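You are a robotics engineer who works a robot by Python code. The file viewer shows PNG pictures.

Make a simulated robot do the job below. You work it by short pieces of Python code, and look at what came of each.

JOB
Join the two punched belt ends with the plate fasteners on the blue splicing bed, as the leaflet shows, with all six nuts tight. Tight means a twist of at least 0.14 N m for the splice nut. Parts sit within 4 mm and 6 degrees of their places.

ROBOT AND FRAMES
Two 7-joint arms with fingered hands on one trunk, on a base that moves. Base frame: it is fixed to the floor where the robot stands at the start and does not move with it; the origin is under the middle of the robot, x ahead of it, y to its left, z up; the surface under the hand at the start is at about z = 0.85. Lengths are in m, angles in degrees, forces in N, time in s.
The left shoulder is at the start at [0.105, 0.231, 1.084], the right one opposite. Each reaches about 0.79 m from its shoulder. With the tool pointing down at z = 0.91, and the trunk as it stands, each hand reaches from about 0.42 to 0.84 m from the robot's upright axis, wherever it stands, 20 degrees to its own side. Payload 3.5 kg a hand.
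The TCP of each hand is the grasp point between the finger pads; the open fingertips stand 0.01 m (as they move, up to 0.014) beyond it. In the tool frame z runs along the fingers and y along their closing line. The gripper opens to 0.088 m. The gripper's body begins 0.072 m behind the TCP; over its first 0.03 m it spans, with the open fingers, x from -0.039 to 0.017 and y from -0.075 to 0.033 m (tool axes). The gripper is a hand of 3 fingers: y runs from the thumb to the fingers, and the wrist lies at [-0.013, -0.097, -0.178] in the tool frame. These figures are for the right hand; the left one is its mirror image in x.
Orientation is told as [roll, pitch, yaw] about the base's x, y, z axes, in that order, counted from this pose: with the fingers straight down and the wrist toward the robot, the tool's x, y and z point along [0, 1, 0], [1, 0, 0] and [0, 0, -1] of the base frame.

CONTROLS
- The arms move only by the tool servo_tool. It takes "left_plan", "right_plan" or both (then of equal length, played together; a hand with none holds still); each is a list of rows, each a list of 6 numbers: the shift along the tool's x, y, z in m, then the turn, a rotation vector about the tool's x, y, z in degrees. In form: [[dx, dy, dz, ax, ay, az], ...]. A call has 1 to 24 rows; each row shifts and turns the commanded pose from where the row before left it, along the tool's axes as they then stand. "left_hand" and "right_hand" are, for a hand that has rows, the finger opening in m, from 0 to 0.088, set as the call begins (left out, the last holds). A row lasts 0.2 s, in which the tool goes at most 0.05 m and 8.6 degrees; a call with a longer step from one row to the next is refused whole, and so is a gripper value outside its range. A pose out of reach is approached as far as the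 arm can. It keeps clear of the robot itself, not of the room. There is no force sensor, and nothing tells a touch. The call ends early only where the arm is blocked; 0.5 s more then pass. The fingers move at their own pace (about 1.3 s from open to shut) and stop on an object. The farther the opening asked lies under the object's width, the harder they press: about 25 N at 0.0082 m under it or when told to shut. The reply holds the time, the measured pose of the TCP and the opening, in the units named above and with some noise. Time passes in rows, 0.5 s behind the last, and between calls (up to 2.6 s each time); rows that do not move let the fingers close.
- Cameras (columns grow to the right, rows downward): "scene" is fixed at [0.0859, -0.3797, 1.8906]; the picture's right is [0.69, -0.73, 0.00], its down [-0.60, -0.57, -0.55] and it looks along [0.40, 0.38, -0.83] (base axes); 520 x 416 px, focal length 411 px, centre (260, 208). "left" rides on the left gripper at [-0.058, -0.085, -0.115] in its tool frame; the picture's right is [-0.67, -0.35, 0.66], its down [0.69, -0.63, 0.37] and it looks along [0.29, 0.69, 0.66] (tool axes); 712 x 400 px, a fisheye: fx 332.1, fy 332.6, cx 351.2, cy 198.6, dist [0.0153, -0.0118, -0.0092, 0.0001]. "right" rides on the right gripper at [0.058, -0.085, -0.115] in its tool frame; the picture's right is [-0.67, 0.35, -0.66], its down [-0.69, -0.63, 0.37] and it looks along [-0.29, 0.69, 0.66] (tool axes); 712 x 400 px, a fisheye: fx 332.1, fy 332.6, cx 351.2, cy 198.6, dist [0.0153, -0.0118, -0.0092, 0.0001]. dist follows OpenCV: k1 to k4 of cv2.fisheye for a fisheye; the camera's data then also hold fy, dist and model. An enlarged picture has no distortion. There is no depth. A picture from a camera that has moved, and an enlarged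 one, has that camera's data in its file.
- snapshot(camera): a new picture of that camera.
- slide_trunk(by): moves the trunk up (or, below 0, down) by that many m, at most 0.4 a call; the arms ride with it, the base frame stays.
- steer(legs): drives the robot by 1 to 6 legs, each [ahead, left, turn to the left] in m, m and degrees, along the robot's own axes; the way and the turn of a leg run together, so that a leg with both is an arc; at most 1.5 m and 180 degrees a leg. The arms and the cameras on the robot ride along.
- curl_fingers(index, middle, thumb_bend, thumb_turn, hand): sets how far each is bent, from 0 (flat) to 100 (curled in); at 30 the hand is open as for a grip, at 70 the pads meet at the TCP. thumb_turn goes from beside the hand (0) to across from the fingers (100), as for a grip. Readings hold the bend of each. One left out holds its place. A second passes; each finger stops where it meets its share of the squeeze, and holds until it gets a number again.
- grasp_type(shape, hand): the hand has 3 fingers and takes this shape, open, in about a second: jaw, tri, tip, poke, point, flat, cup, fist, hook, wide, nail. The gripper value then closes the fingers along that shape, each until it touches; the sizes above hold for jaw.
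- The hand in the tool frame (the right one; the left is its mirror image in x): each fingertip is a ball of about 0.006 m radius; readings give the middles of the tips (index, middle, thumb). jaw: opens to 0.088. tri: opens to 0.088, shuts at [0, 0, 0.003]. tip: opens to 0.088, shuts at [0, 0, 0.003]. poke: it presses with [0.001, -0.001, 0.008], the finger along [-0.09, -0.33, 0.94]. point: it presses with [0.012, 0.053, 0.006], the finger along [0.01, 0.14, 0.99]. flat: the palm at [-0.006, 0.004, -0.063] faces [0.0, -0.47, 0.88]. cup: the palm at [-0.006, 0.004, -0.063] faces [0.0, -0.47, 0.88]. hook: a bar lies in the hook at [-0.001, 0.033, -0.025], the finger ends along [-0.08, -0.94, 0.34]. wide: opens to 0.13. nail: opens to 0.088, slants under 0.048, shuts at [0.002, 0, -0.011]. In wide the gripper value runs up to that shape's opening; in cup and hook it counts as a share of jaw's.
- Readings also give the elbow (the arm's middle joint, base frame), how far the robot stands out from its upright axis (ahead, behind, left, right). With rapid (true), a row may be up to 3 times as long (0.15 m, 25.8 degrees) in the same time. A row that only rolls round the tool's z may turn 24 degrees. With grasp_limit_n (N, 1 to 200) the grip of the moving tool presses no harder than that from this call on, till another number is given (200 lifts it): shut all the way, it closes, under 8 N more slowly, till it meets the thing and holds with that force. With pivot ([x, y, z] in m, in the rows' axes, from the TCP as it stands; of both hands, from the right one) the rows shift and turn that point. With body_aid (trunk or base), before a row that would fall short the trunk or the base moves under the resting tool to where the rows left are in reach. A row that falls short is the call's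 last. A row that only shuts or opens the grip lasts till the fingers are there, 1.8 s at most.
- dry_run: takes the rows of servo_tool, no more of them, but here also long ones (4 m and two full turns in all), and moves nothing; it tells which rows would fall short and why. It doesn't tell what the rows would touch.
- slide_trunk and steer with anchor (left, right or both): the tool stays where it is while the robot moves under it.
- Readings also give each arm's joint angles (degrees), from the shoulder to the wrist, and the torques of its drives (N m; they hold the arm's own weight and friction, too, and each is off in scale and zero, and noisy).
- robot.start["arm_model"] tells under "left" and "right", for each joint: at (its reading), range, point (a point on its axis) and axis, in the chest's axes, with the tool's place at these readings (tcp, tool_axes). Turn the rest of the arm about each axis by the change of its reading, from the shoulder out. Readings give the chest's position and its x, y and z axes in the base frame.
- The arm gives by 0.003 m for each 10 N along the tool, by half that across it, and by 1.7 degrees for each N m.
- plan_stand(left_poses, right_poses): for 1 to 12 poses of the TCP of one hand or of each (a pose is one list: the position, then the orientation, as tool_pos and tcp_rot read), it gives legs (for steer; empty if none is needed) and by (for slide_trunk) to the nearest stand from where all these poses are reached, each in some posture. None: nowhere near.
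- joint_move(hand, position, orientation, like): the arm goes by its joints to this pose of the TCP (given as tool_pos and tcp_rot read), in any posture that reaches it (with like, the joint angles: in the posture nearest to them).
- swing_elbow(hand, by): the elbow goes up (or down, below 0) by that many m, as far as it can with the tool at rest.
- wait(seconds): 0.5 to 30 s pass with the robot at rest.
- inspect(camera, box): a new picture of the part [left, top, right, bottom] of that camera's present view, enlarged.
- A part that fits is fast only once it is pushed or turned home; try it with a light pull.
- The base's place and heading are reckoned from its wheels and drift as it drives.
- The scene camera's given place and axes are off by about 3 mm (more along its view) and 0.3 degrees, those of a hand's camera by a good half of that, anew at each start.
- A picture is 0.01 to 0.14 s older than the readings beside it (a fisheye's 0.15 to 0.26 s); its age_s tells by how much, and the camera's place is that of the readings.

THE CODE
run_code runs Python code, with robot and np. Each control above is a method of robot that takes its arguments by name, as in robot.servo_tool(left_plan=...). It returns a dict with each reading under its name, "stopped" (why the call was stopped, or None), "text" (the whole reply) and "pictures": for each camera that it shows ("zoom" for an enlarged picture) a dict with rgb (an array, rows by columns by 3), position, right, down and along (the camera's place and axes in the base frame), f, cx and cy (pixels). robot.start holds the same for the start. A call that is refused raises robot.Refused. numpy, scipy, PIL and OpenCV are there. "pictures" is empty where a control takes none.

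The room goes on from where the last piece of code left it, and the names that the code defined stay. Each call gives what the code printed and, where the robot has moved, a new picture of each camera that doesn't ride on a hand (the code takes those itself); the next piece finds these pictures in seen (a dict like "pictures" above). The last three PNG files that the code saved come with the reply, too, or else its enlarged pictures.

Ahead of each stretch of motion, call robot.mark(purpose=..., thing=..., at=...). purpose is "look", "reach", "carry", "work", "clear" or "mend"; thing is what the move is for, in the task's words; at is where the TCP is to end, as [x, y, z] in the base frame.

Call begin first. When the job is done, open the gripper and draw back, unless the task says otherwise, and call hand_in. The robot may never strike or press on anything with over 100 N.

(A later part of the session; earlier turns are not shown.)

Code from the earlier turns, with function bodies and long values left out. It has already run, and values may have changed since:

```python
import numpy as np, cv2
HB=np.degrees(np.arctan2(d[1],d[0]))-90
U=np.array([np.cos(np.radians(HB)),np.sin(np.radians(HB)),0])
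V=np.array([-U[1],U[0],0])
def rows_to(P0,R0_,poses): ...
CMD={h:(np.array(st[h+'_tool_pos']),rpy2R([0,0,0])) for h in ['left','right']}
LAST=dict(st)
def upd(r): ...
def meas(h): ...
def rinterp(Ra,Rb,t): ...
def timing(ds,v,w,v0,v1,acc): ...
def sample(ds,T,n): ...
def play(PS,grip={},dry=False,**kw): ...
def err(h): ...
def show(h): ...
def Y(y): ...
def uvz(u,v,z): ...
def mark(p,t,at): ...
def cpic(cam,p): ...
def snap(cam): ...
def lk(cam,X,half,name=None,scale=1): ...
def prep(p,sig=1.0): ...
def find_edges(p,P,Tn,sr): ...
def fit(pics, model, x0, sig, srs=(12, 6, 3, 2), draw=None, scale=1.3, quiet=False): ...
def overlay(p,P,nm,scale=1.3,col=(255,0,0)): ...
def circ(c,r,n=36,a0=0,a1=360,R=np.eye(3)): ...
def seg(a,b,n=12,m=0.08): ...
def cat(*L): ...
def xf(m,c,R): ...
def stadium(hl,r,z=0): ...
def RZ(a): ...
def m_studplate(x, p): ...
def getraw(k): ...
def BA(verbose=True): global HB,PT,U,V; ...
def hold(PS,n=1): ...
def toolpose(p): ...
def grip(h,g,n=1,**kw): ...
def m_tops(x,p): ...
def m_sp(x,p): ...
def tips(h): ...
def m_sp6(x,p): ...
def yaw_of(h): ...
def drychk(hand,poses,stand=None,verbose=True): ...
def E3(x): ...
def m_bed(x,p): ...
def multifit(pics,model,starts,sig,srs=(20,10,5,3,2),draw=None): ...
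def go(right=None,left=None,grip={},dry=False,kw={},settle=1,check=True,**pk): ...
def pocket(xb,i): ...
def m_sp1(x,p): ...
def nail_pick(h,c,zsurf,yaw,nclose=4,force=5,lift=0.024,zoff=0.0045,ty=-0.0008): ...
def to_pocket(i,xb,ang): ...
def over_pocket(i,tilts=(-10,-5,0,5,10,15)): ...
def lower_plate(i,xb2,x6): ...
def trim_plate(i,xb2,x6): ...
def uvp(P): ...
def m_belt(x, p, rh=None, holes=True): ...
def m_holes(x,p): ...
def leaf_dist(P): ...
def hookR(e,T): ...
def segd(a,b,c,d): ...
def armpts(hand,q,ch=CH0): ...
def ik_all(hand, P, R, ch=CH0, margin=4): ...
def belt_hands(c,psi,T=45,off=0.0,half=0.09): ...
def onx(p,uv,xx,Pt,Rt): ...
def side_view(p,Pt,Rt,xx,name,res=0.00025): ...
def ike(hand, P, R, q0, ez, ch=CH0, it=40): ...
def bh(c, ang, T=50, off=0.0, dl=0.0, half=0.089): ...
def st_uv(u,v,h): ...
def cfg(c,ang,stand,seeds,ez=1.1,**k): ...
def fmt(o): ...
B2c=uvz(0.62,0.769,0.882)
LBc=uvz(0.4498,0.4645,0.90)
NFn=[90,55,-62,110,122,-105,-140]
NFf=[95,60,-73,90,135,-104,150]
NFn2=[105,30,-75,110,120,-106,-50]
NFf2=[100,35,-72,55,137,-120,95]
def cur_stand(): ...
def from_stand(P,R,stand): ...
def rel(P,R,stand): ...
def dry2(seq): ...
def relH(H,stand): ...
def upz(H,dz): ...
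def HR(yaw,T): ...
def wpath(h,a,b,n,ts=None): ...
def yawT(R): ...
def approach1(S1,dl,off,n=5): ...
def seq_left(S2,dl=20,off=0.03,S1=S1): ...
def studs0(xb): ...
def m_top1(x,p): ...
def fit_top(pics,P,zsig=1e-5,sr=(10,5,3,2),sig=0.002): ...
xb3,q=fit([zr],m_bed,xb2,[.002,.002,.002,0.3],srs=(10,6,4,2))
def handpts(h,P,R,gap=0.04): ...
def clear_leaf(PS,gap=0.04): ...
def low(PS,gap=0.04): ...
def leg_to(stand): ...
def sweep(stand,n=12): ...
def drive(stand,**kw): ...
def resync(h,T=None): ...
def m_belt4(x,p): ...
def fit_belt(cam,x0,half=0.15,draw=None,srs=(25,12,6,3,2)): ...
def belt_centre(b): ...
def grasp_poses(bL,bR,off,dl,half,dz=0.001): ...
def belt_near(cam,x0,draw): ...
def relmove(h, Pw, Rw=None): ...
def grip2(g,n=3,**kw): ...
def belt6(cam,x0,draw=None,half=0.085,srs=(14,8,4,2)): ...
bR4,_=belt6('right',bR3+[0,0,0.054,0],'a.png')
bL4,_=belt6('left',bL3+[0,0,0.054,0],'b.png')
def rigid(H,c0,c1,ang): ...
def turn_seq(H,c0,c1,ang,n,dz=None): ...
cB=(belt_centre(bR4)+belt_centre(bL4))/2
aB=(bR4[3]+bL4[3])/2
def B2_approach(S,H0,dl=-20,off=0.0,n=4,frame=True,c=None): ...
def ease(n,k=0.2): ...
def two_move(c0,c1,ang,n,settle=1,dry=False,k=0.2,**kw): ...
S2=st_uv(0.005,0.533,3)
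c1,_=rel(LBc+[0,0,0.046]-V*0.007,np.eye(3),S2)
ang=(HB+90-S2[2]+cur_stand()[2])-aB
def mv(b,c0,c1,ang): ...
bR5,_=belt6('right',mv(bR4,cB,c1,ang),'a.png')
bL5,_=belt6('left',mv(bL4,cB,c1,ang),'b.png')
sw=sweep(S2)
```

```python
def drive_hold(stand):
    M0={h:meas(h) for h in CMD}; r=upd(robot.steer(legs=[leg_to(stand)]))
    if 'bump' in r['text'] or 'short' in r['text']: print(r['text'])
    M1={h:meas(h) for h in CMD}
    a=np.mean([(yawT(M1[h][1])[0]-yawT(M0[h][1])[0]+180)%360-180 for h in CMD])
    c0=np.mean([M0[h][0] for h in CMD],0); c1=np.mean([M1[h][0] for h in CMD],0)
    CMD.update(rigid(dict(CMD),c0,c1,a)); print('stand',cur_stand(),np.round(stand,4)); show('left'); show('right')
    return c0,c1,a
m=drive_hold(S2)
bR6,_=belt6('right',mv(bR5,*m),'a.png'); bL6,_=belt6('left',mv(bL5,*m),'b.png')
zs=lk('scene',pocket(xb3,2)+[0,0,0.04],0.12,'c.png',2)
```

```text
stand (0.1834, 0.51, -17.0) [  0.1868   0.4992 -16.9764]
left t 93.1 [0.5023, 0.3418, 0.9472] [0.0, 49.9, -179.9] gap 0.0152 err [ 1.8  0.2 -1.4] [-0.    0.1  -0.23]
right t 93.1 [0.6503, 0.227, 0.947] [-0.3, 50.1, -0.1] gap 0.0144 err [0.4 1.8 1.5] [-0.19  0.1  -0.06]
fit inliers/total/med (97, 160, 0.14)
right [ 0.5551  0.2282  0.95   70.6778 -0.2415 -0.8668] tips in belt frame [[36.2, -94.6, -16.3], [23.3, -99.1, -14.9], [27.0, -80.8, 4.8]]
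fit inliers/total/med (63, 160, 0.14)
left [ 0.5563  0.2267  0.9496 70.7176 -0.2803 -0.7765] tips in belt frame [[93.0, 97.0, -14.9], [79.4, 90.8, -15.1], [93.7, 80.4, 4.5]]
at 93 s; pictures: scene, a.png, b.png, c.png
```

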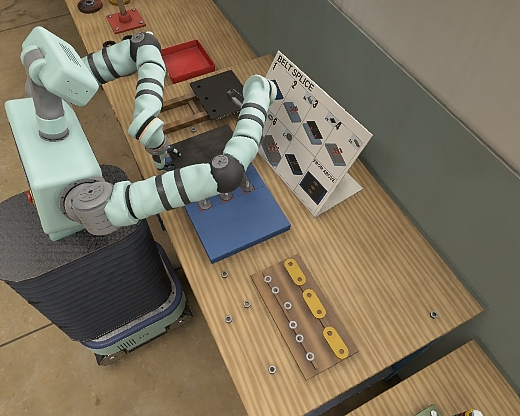

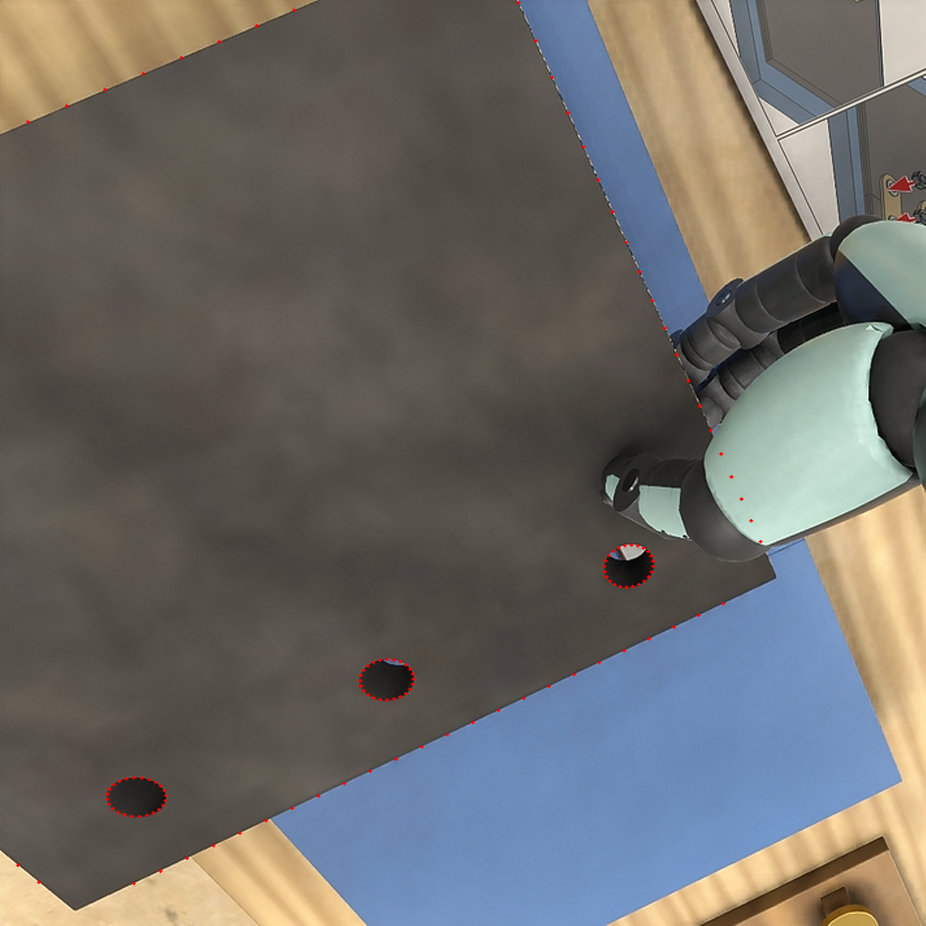

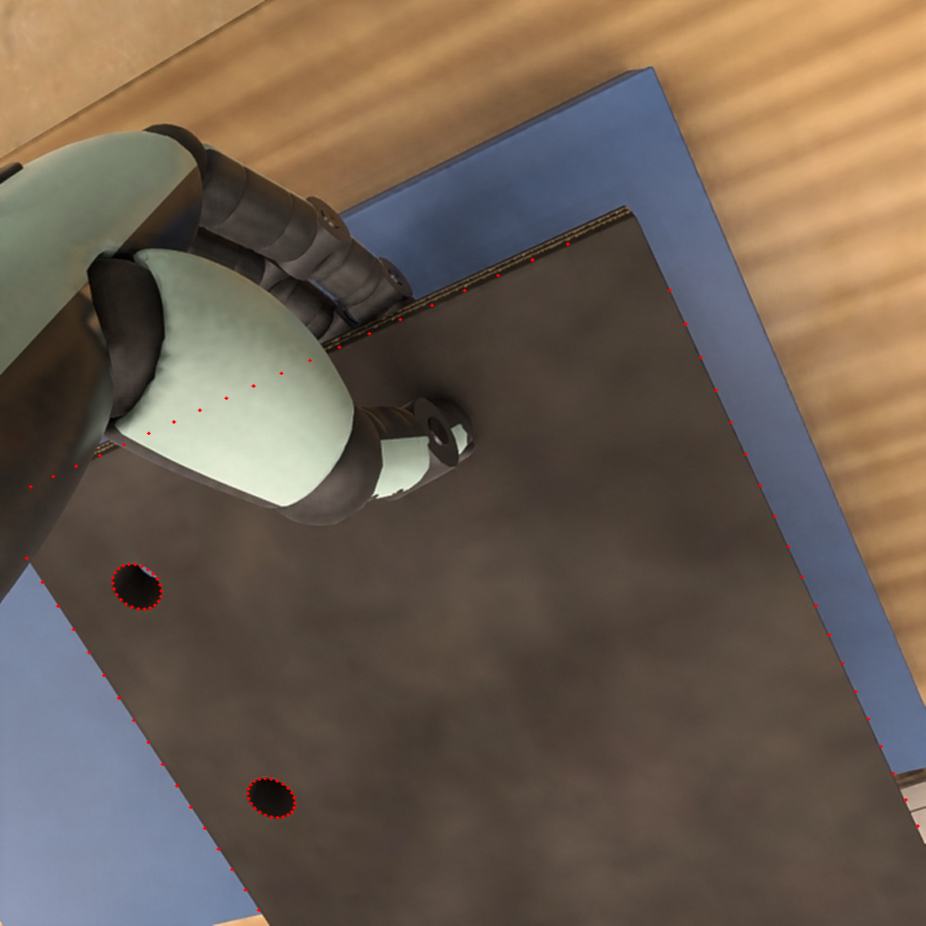

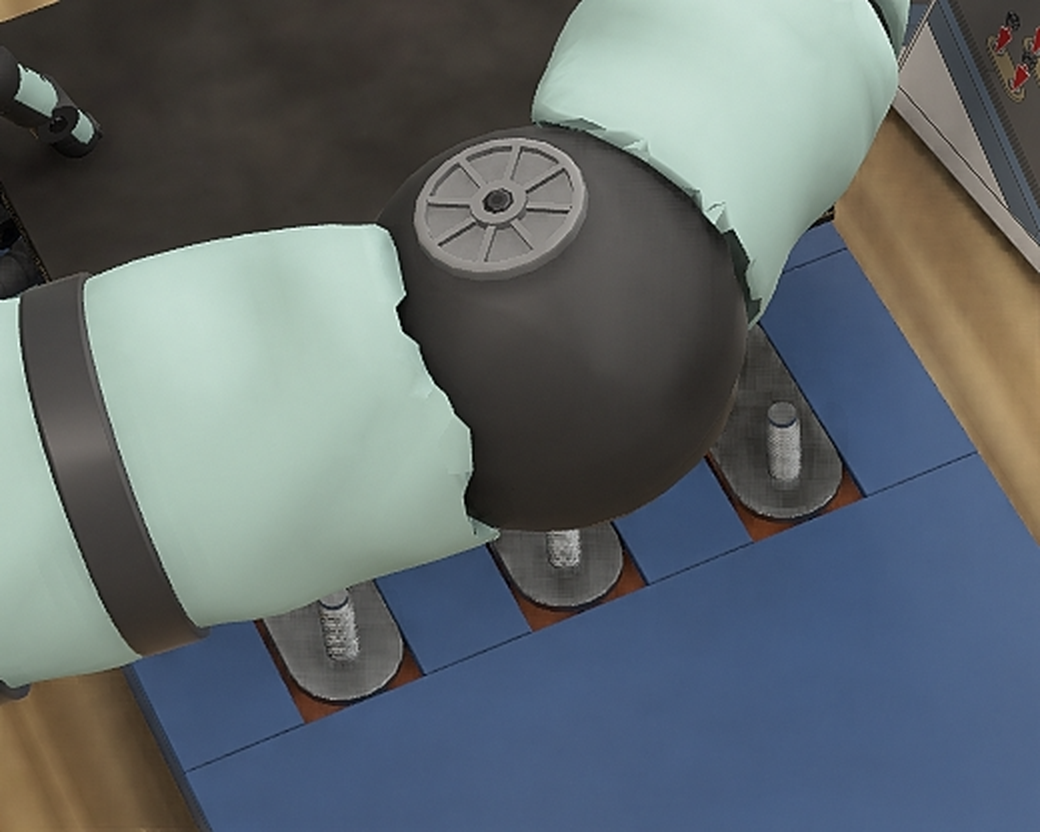

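```python
def m_bedout(x,p):
    a,b=0.1247,0.2
    return xf(cat(seg([a,-b,0],[a,b,0],50,0.02),seg([-a,-b,0],[-a,b,0],50,0.02),seg([-a,b,0],[a,b,0],40,0.02),seg([-a,-b,0],[a,-b,0],40,0.02)),x[:3],RZ(x[3]))
def fit_bedout(cam,x0,draw,spread=0.008):
    P,R=meas(cam)
    ps=[lk(cam,np.array(x0[:3])+RZ(x0[3])@[0.0,0.0,0],0.14),lk(cam,np.r_[P[:2],0.88],0.13)]
    starts=[np.array(x0)+[dx,dy,0,0] for dx in (-spread,0,spread) for dy in (-spread,0,spread)]
    x,q=multifit(ps,m_bedout,starts,[.008,.008,.001,1.0],srs=(16,8,4,2),draw=draw); return x
bedR=fit_bedout('right',xb3-np.r_[V*0.008,0],['a.png',None]); bedL=fit_bedout('left',xb3-np.r_[V*0.008,0],[None,'b.png'])
def belt_vs_bed(b,bed,side=1):
    d=RZ(-bed[3])@(np.array(b[:3])-bed[:3]); return np.r_[(d-[0.0008,side*0.0253,0])*1000,(b[3]-bed[3]-90*side+180)%360-180]
print(bedR,belt_vs_bed(bR6,bedR)); print(bedL,belt_vs_bed(bL6,bedL))
```

```text
fit inliers/total/med (113, 360, 0.1)
fit inliers/total/med (89, 360, 0.09)
[  0.545    0.2005   0.8805 -19.9649] [-0.7106  4.2317 69.5358  0.6427]
[  0.5456   0.1994   0.8805 -20.0407] [-0.0459  4.0364 69.1616  0.7582]
at 93 s; pictures: a.png, b.png
```

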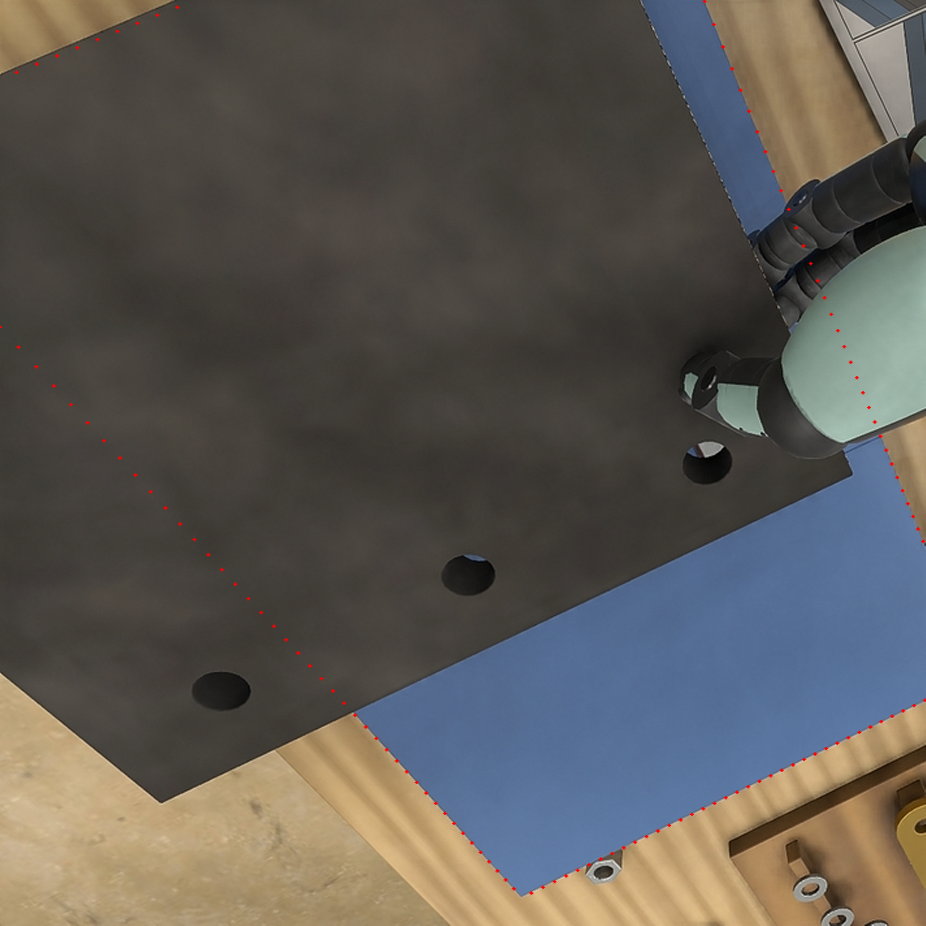

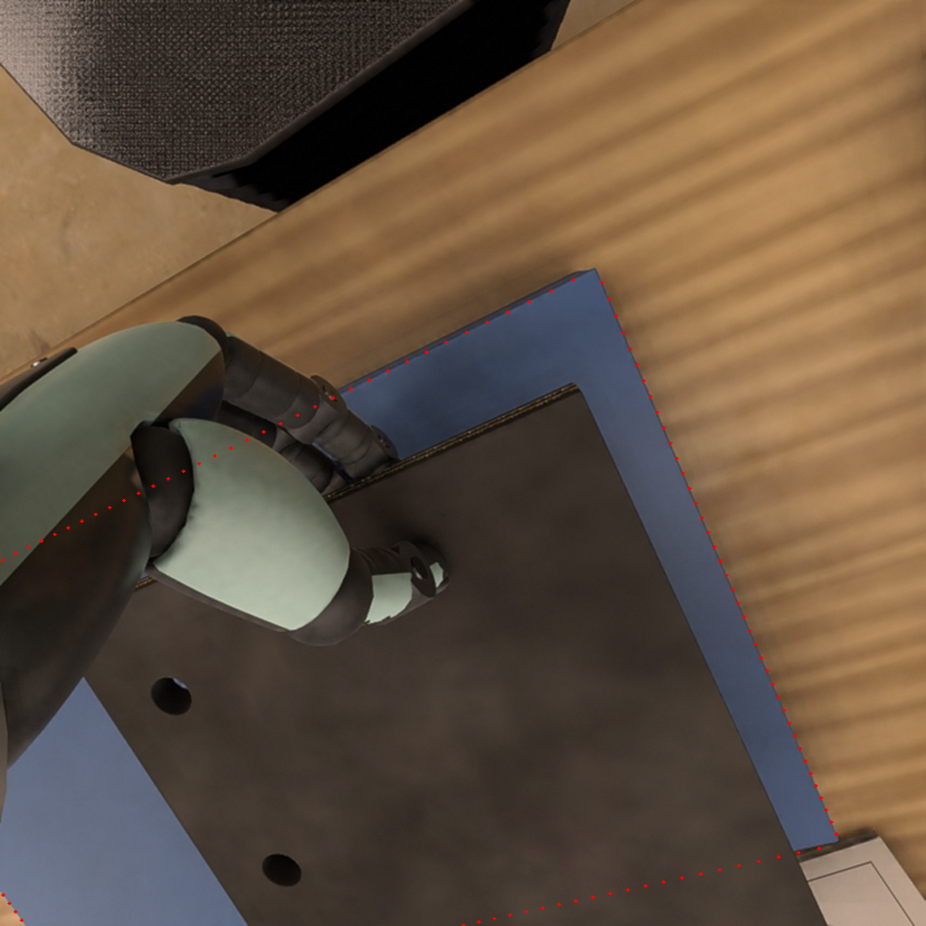

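```python
e=(belt_vs_bed(bR6,bedR)+belt_vs_bed(bL6,bedL))/2
c0=(bR6[:3]+bL6[:3])/2; c1=c0+RZ(bedR[3])@(np.array([-e[0],-e[1]+0.3,41.5-e[2]])/1000)
two_move(c0,c1,-e[3],5,settle=2,k=0.4)
bR7,_=belt6('right',mv(bR6,c0,c1,-e[3])); bL7,_=belt6('left',mv(bL6,c0,c1,-e[3]))
SREL=np.array([[-0.069,0.0247,0.028],[0.0006,0.0257,0.028],[0.0709,0.0256,0.028],[-0.069,-0.0253,0.028],[0.0003,-0.0243,0.028],[0.0706,-0.0244,0.028]])
def m_row(idx):
    return lambda x,p: xf(cat(*[circ(SREL[i],0.0039,24) for i in idx]),x[:3],RZ(x[3]))
def joint_fit(cam,b0,bed0,idx,draw):
    p=lk(cam,np.array(bed0[:3])+[0,0,0.03]+RZ(bed0[3])@[0.03*(1 if (meas(cam)[0]-bed0[:3])@U>0 else -1),0,0],0.075)
    xs,q=fit([p],m_row(idx),bed0,[.003,.003,.001,0.5],srs=(10,6,3,2))
    b,q=fit([p],m_belt,b0,[.002,.002,.002,0.5,0.3,0.3],srs=(8,4,2))
    overlay(p,np.vstack([m_row(idx)(xs,p)[0],m_belt(b,p)[0]]),draw); return b,xs
for cam,b,bed,f in (('right',bR7,bedR,'a.png'),('left',bL7,bedL,'b.png')):
    bo=fit_bedout(cam,bed,None,0.002); print(cam,'outline',belt_vs_bed(b,bo))
    b2,xs=joint_fit(cam,b,bo,[3,4,5],f); print(cam,'studs',belt_vs_bed(b2,xs),b2[4:])
```

```text
leaflet {'left': 0.257, 'right': 0.051} low {'left': 0.901, 'right': 0.898}
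left t 94.6 [0.5036, 0.3374, 0.9198] [0.1, 50.1, 179.6] gap 0.0152 err [ 2.6 -1.1 -1. ] [-0.06 -0.1  -0.11]
right t 94.6 [0.6496, 0.2195, 0.9173] [0.0, 49.9, -0.4] gap 0.0144 err [ 0.7 -0.8 -0.4] [-0.   -0.1   0.11]
fit inliers/total/med (101, 160, 0.16)
right [ 0.5547  0.2227  0.9214 69.8137 -0.1527 -1.2496] tips in belt frame [[35.2, -93.6, -16.2], [22.7, -99.1, -16.0], [26.4, -80.7, 3.6]]
fit inliers/total/med (71, 160, 0.14)
left [ 0.5553  0.2196  0.9214 69.9618 -0.0967  0.1149] tips in belt frame [[95.4, 96.9, -13.0], [81.8, 90.6, -13.4], [95.8, 80.3, 6.5]]
fit inliers/total/med (132, 360, 0.1)
right outline [-0.2396  1.7894 41.5796 -0.1226]
fit inliers/total/med (63, 72, 0.13)
fit inliers/total/med (53, 160, 0.29)
right studs [-0.0978  1.6468 41.8268 -0.1067] [-0.0812 -1.3859]
fit inliers/total/med (89, 360, 0.1)
left outline [ 0.0037  2.7047 41.3865 -0.0369]
fit inliers/total/med (29, 72, 0.14)
fit inliers/total/med (44, 160, 0.39)
left studs [ 0.3619  1.1909 41.3091 -0.1416] [-0.0726  0.2934]
at 95 s; pictures: scene, a.png, b.png
```

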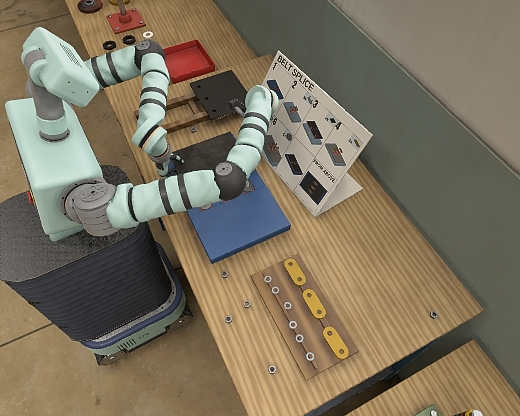

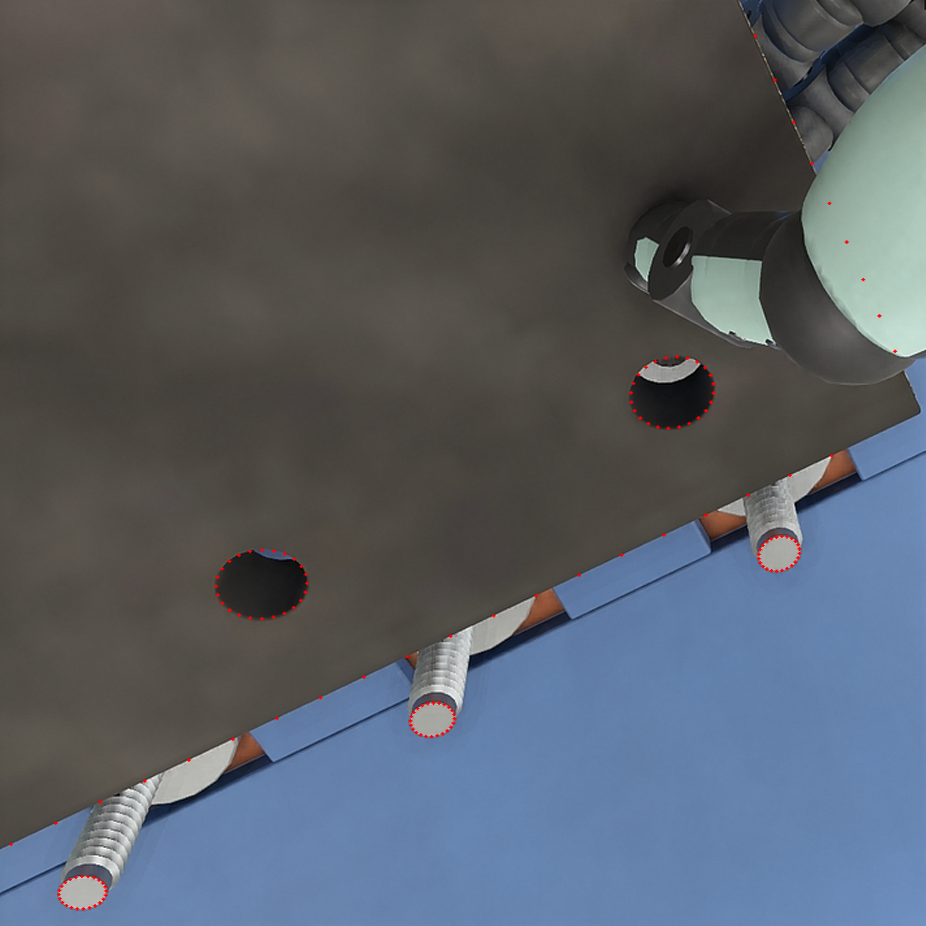

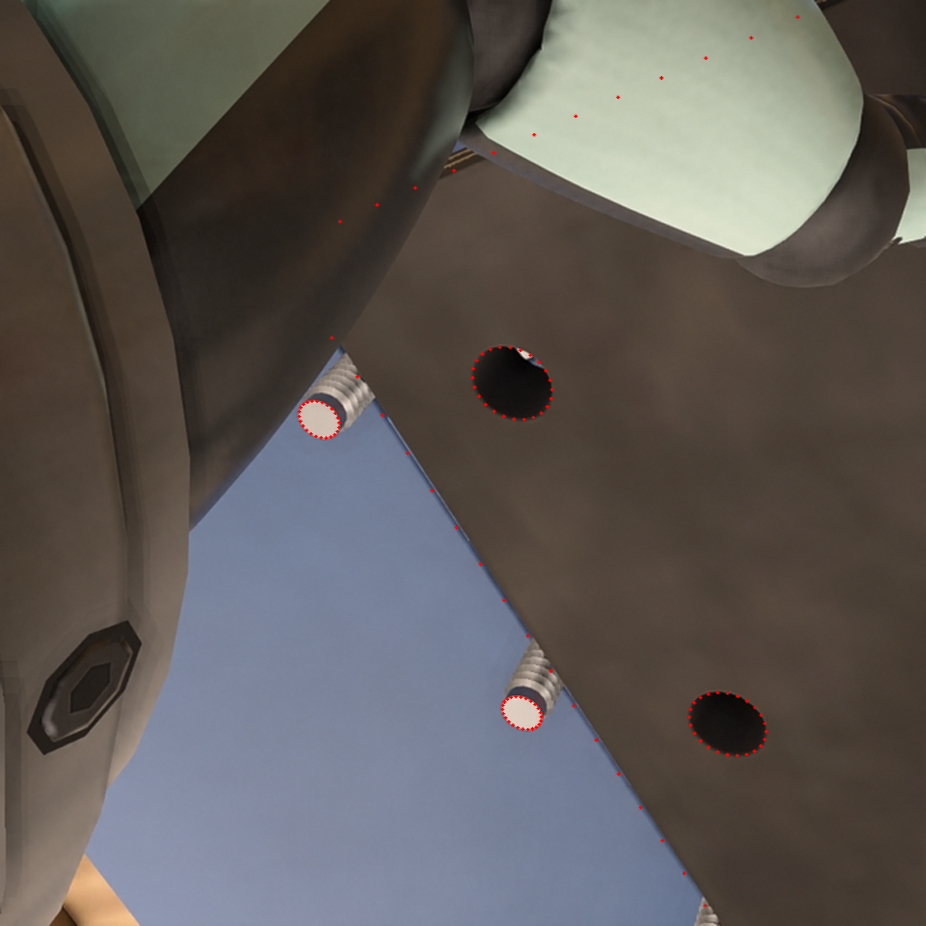

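```python
def two_path(offs,settle=1,**kw):
    H=dict(CMD); PS=hold({h:[(H[h][0]+np.array(o),H[h][1]) for o in offs] for h in H},settle); play(PS,**kw); show('left'); show('right')
sh=-V*0.0011
two_path([sh*0.7+[0,0,-0.0005],sh+[0,0,-0.0015]]+[sh+[0,0,-d] for d in (0.003,0.005,0.007,0.010,0.013,0.0155,0.0165)],settle=1)
dn=sh+[0,0,-0.0165]
bR8,_=belt6('right',np.r_[bR7[:3]+dn,bR7[3:]],'a.png'); bL8,_=belt6('left',np.r_[bL7[:3]+dn,bL7[3:]],'b.png')
```

```text
left t 96.7 [0.5022, 0.335, 0.9032] [0.1, 50.1, 179.6] gap 0.0154 err [ 1.6 -2.5 -1.1] [-0.06 -0.1  -0.11]
right t 96.7 [0.6497, 0.2182, 0.9022] [0.1, 49.8, -0.4] gap 0.0144 err [ 1.2 -1.1  1. ] [ 0.06 -0.2   0.04]
fit inliers/total/med (52, 160, 0.27)
right [ 0.5532  0.2198  0.9038 69.8749 -0.0854 -4.081 ] tips in belt frame [[37.7, -94.7, -16.2], [24.0, -100.1, -14.6], [28.6, -81.7, 4.8]]
fit inliers/total/med (51, 160, 0.1)
left [ 0.5508  0.2195  0.9065 70.0494 -0.1031 -4.9612] tips in belt frame [[92.7, 93.1, -22.9], [78.8, 87.8, -22.8], [94.9, 77.8, -3.8]]
at 97 s; pictures: scene, a.png, b.png
```

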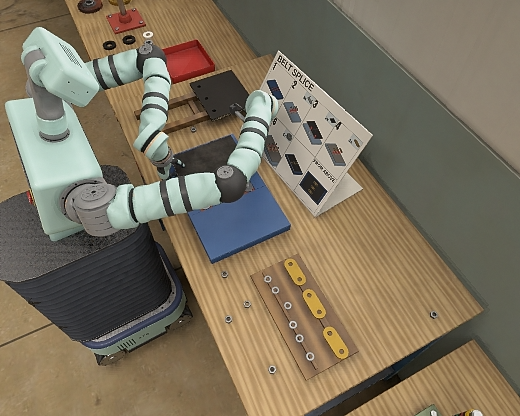

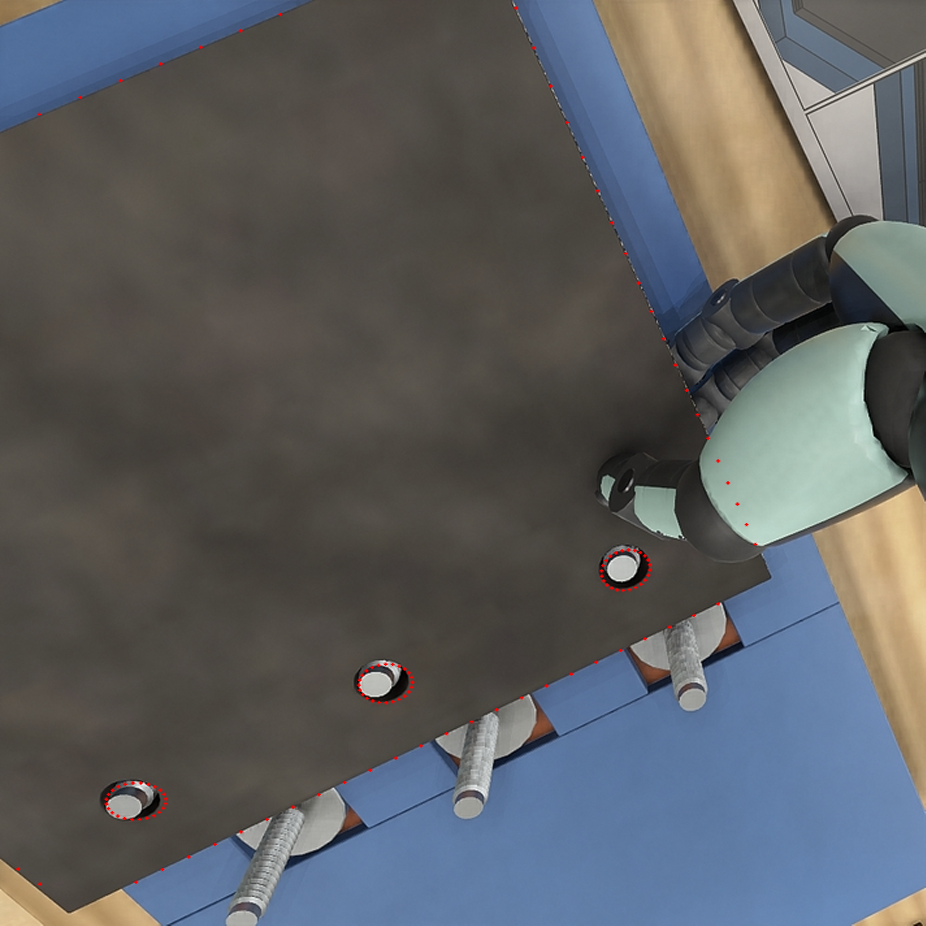

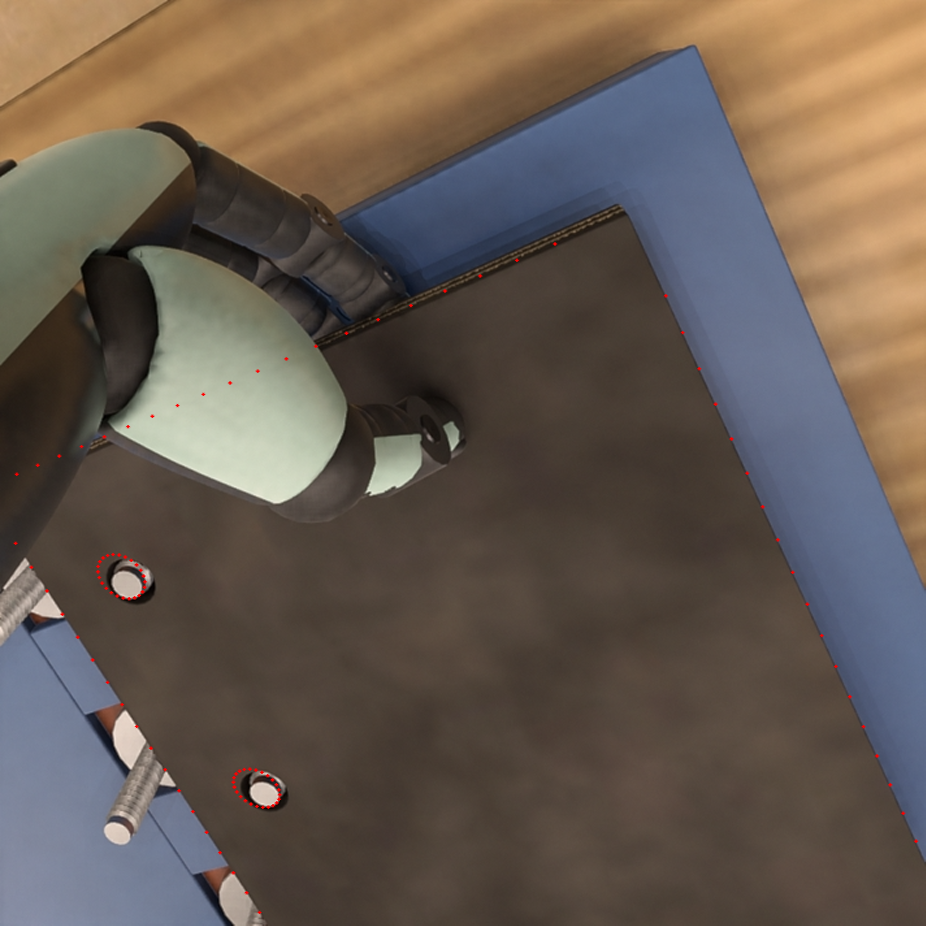

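```python
Ub=RZ(bedR[3])@[1,0,0]; Vb=RZ(bedR[3])@[0,1,0]
mark('clear','belt end',CMD['right'][0]+Ub*0.022+[0,0,0.001])
H=dict(CMD); ds=[0,0,0.002,0.005,0.008,0.011,0.014,0.017,0.020,0.022]
PS={'right':[(H['right'][0]+Ub*d+[0,0,0.001],H['right'][1]) for d in ds],'left':[(H['left'][0]-Ub*d+[0,0,0.001],H['left'][1]) for d in ds]}
print(clear_leaf(PS,0.022))
r=play(PS,{'left':0.022,'right':0.022}); show('left'); show('right')
b=np.r_[bR8[:2],0.8905,70,0,0]
zr=lk('right',pocket(bedR,2)+Ub*0.04+Vb*0.03,0.09,'a.png',1.3); zl=lk('left',pocket(bedR,2)-Ub*0.05+Vb*0.06,0.09,'b.png',1.3)
```

```text
{'right': 0.024, 'left': 0.252}
left t 99.2 [0.4809, 0.3436, 0.9048] [0.1, 49.8, 179.7] gap 0.0204 err [ 1.  -1.4 -0.5] [-0.06  0.2  -0.01]
right t 99.2 [0.6675, 0.2098, 0.9025] [0.0, 49.9, -0.5] gap 0.021 err [-1.7 -2.   0.3] [-0.   -0.1   0.01]
at 99 s; pictures: scene, a.png, b.png
```

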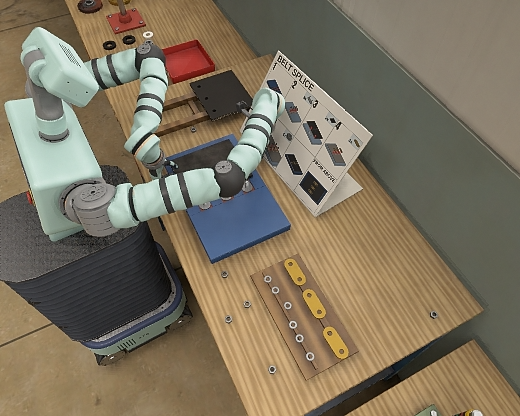

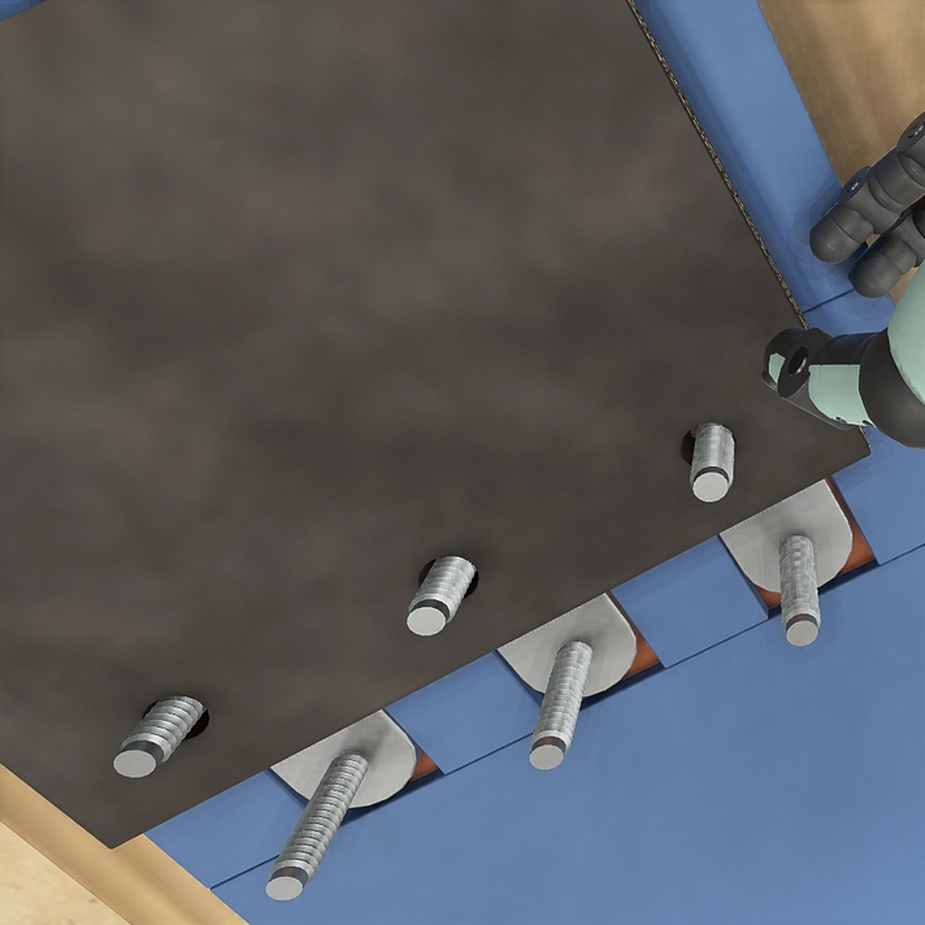

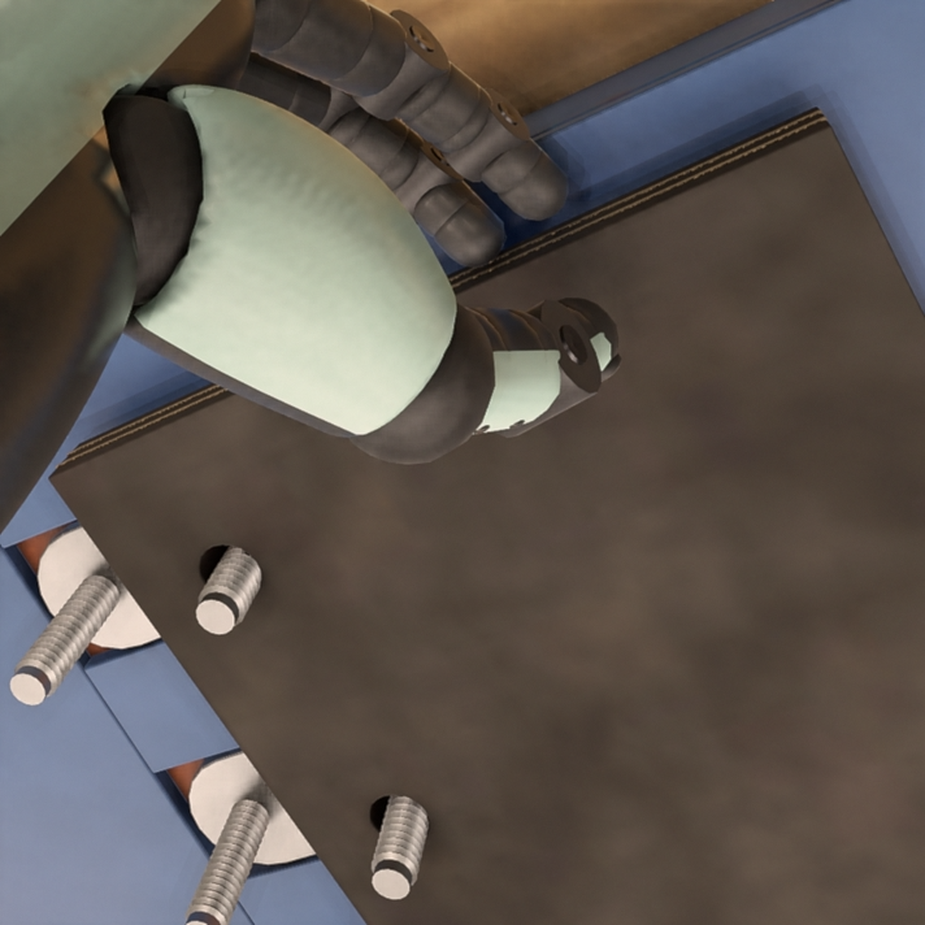

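```python
bo=fit_bedout('right',bedR,None,0.002); print(bo)
pts=[]; SS=[]
for i in range(6):
    P=bo[:3]+RZ(bo[3])@SREL[i]; x,q=fit_top([zr],P,sr=(12,6,3,2)); SS.append(x); print(i,(RZ(-bo[3])@(x-bo[:3])*1000).round(1),q); pts.append(m_top1(x,zr)[0])
def m_edge(x,p): return xf(seg([-0.1,0,0],[0.1,0,0],60,0.01),bo[:3]+RZ(bo[3])@[0,x[0],0.0102],RZ(bo[3]+x[1]))
x,q=fit([zr],m_edge,[0.0005,0],[.002,1],srs=(12,6,3)); print('seam edge v',x)
pts.append(m_edge(x,zr)[0]); overlay(zr,np.vstack(pts),'a.png')
```

```text
fit inliers/total/med (125, 360, 0.09)
[  0.5453   0.1962   0.8794 -20.0131]
0 [-71.2  24.7  28. ] (25, 28, 0.12)
1 [-1.4 25.8 28. ] (24, 28, 0.15)
2 [68.5 25.8 28. ] (24, 28, 0.12)
3 [-69.5 -25.2  28. ] (28, 28, 0.05)
4 [ -0.2 -24.2  28. ] (28, 28, 0.11)
5 [ 69.1 -24.3  28. ] (27, 28, 0.11)
fit inliers/total/med (59, 60, 0.03)
seam edge v [-0.0031  2.4517]
at 99 s; pictures: a.png
```

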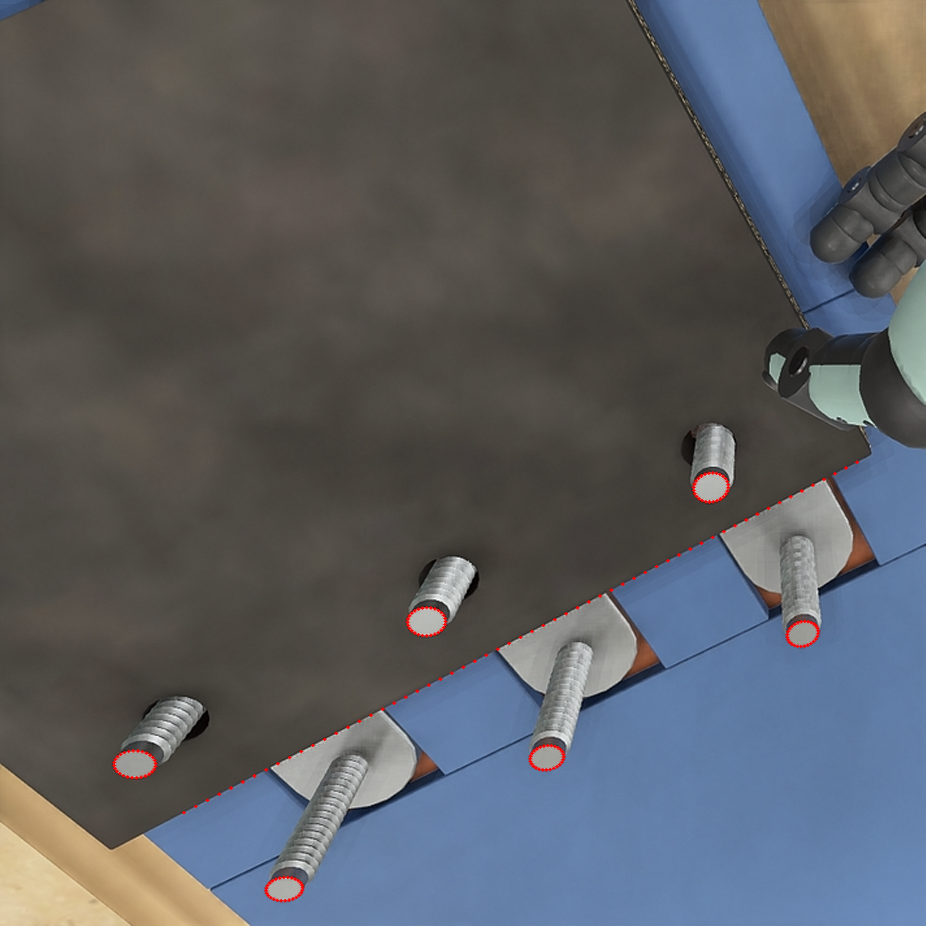

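```python
EH=0.024
def m_beltout(x,p):
    e=EH
    L=[seg([-e,-0.105,0],[-e,0.105,0],40,0.02),seg([0.17-e,-0.105,0],[0.17-e,0.105,0],40,0.02),seg([-e,-0.105,0],[0.17-e,-0.105,0],30,0.02),seg([-e,0.105,0],[0.17-e,0.105,0],30,0.02)]
    return xf(cat(*L),x[:3],E3(x))
for cam,f in (('right','a.png'),('left','b.png')):
    bo_=fit_bedout(cam,bo,None,0.002)
    p=lk(cam,meas(cam)[0]*0.45+0.55*(bo[:3]+Vb*0.09),0.125)
    st_=[list(bo_[:3]+RZ(bo_[3])@[-0.002,0.0255,0.0102+0.105*np.radians(t)])+[bo_[3]+90,t,0] for t in (0,1,2,3)]
    x,q=multifit([p],m_beltout,st_,[.003,.003,.003,1,2,2],srs=(10,6,3,2),draw=[f]); print(cam,belt_vs_bed(x,bo_),x[4:],((tips(cam)-x[:3])@E3(x)*1000).round(1).tolist())
```

```text
fit inliers/total/med (131, 360, 0.1)
fit inliers/total/med (106, 140, 0.14)
right [-2.7833 -0.6541 14.7687  1.4522] [ 1.5855 -0.0878] [[33.8, -119.3, -2.8], [19.1, -123.8, -4.4], [22.5, -101.9, 22.9]]
fit inliers/total/med (85, 360, 0.15)
fit inliers/total/med (119, 140, 0.09)
left [-2.5604 -0.0471 14.2352  1.4794] [1.4888 0.2698] [[98.6, 115.4, -8.5], [84.8, 112.4, -10.1], [99.2, 97.1, 16.3]]
at 99 s; pictures: a.png, b.png
```

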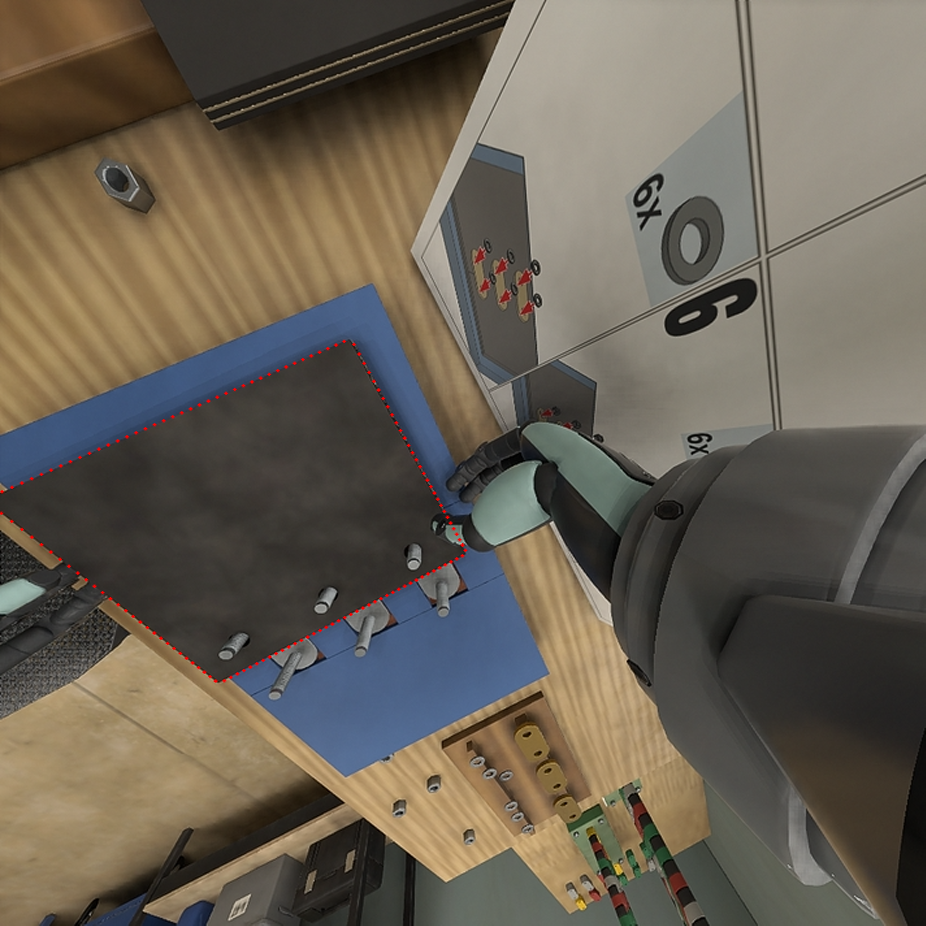

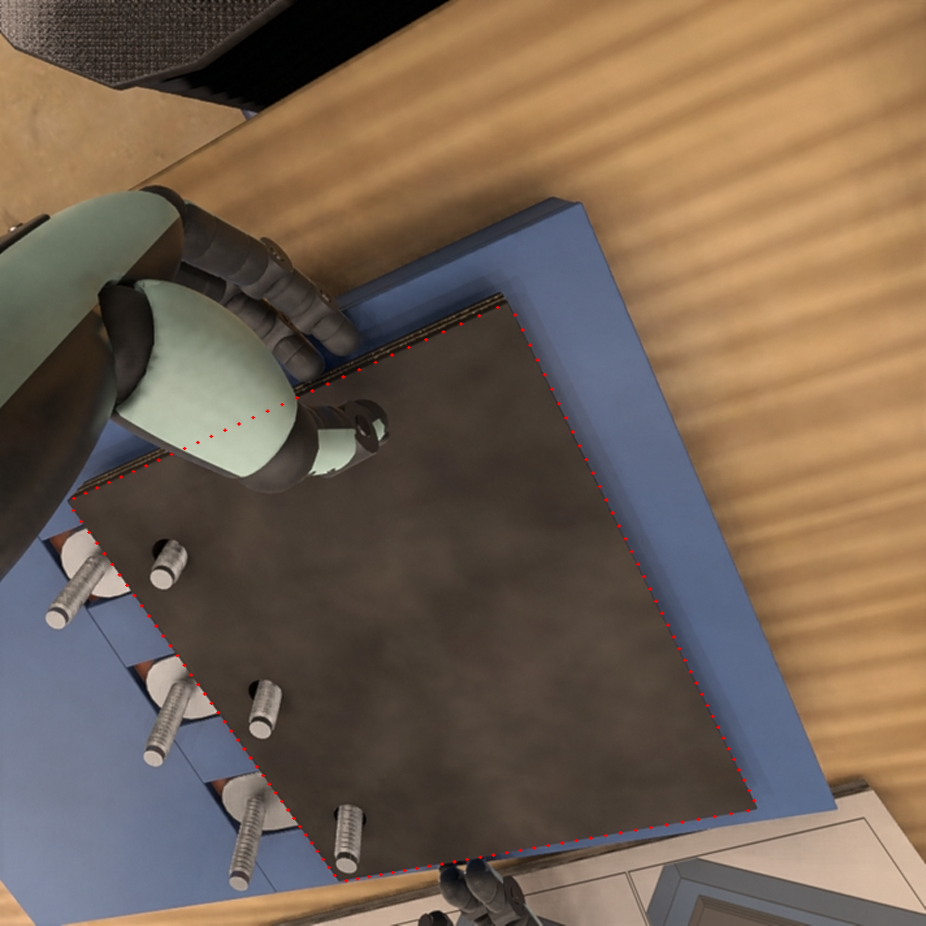

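```python
H=dict(CMD)
mark('clear','belt end',H['right'][0]+[0,0,0.06])
r=go(right=[(H['right'][0]+[0,0,0.004],H['right'][1]),(H['right'][0]+[0,0,0.06]-Ub*0.01,H['right'][1])],left=[(H['left'][0]-Ub*0.012,H['left'][1]),(H['left'][0]-Ub*0.012+[0,0,0.06],H['left'][1])],v=0.015,v0=0.005,blend=0.004,settle=1)
def belt_state(cams=('right','left'),side=1,half=0.125):
    out=None
    for cam,f in zip(cams,('a.png','b.png')):
        bo_=fit_bedout(cam,bo,None,0.002)
        p=lk(cam,meas(cam)[0]*[0.3,0.3,0]+0.7*(bo[:3]+side*Vb*0.07)+[0,0,0.27],half)
        st_=[list(bo_[:3]+RZ(bo_[3])@[du,side*0.0255,0.0102+0.105*np.radians(abs(t))])+[bo_[3]+90*side+a,t,0] for t in (0,1.5,-1.5) for a,du in ((0,0),(1.2,-0.002),(-1.2,-0.002))]
        x,q=multifit([p],m_beltout,st_,[.003,.003,.003,1,2,2],srs=(10,6,3,2),draw=[f]); print(cam,belt_vs_bed(x,bo_,side),x[4:]); out=out or (x,bo_)
    return out
xB,bo=belt_state()
```

```text
right t 101.6 [0.6607, 0.2127, 0.9615] [0.0, 49.9, -0.5] gap 0.024 err [ 0.9 -2.5 -0.7] [-0.   -0.1   0.01]
left t 101.6 [0.4701, 0.3466, 0.9651] [0.0, 49.9, 179.5] gap 0.0219 err [ 1.5 -2.5 -0.2] [ 0.    0.1  -0.13]
fit inliers/total/med (134, 360, 0.21)
fit inliers/total/med (107, 140, 0.08)
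right [-3.5042 -0.6265 11.8986  1.4437] [ 0.069  -0.0148]
fit inliers/total/med (97, 360, 0.09)
fit inliers/total/med (105, 140, 0.07)
left [-3.5967 -0.4779 12.089   1.4003] [0.148  0.0285]
at 102 s; pictures: scene, a.png, b.png
```

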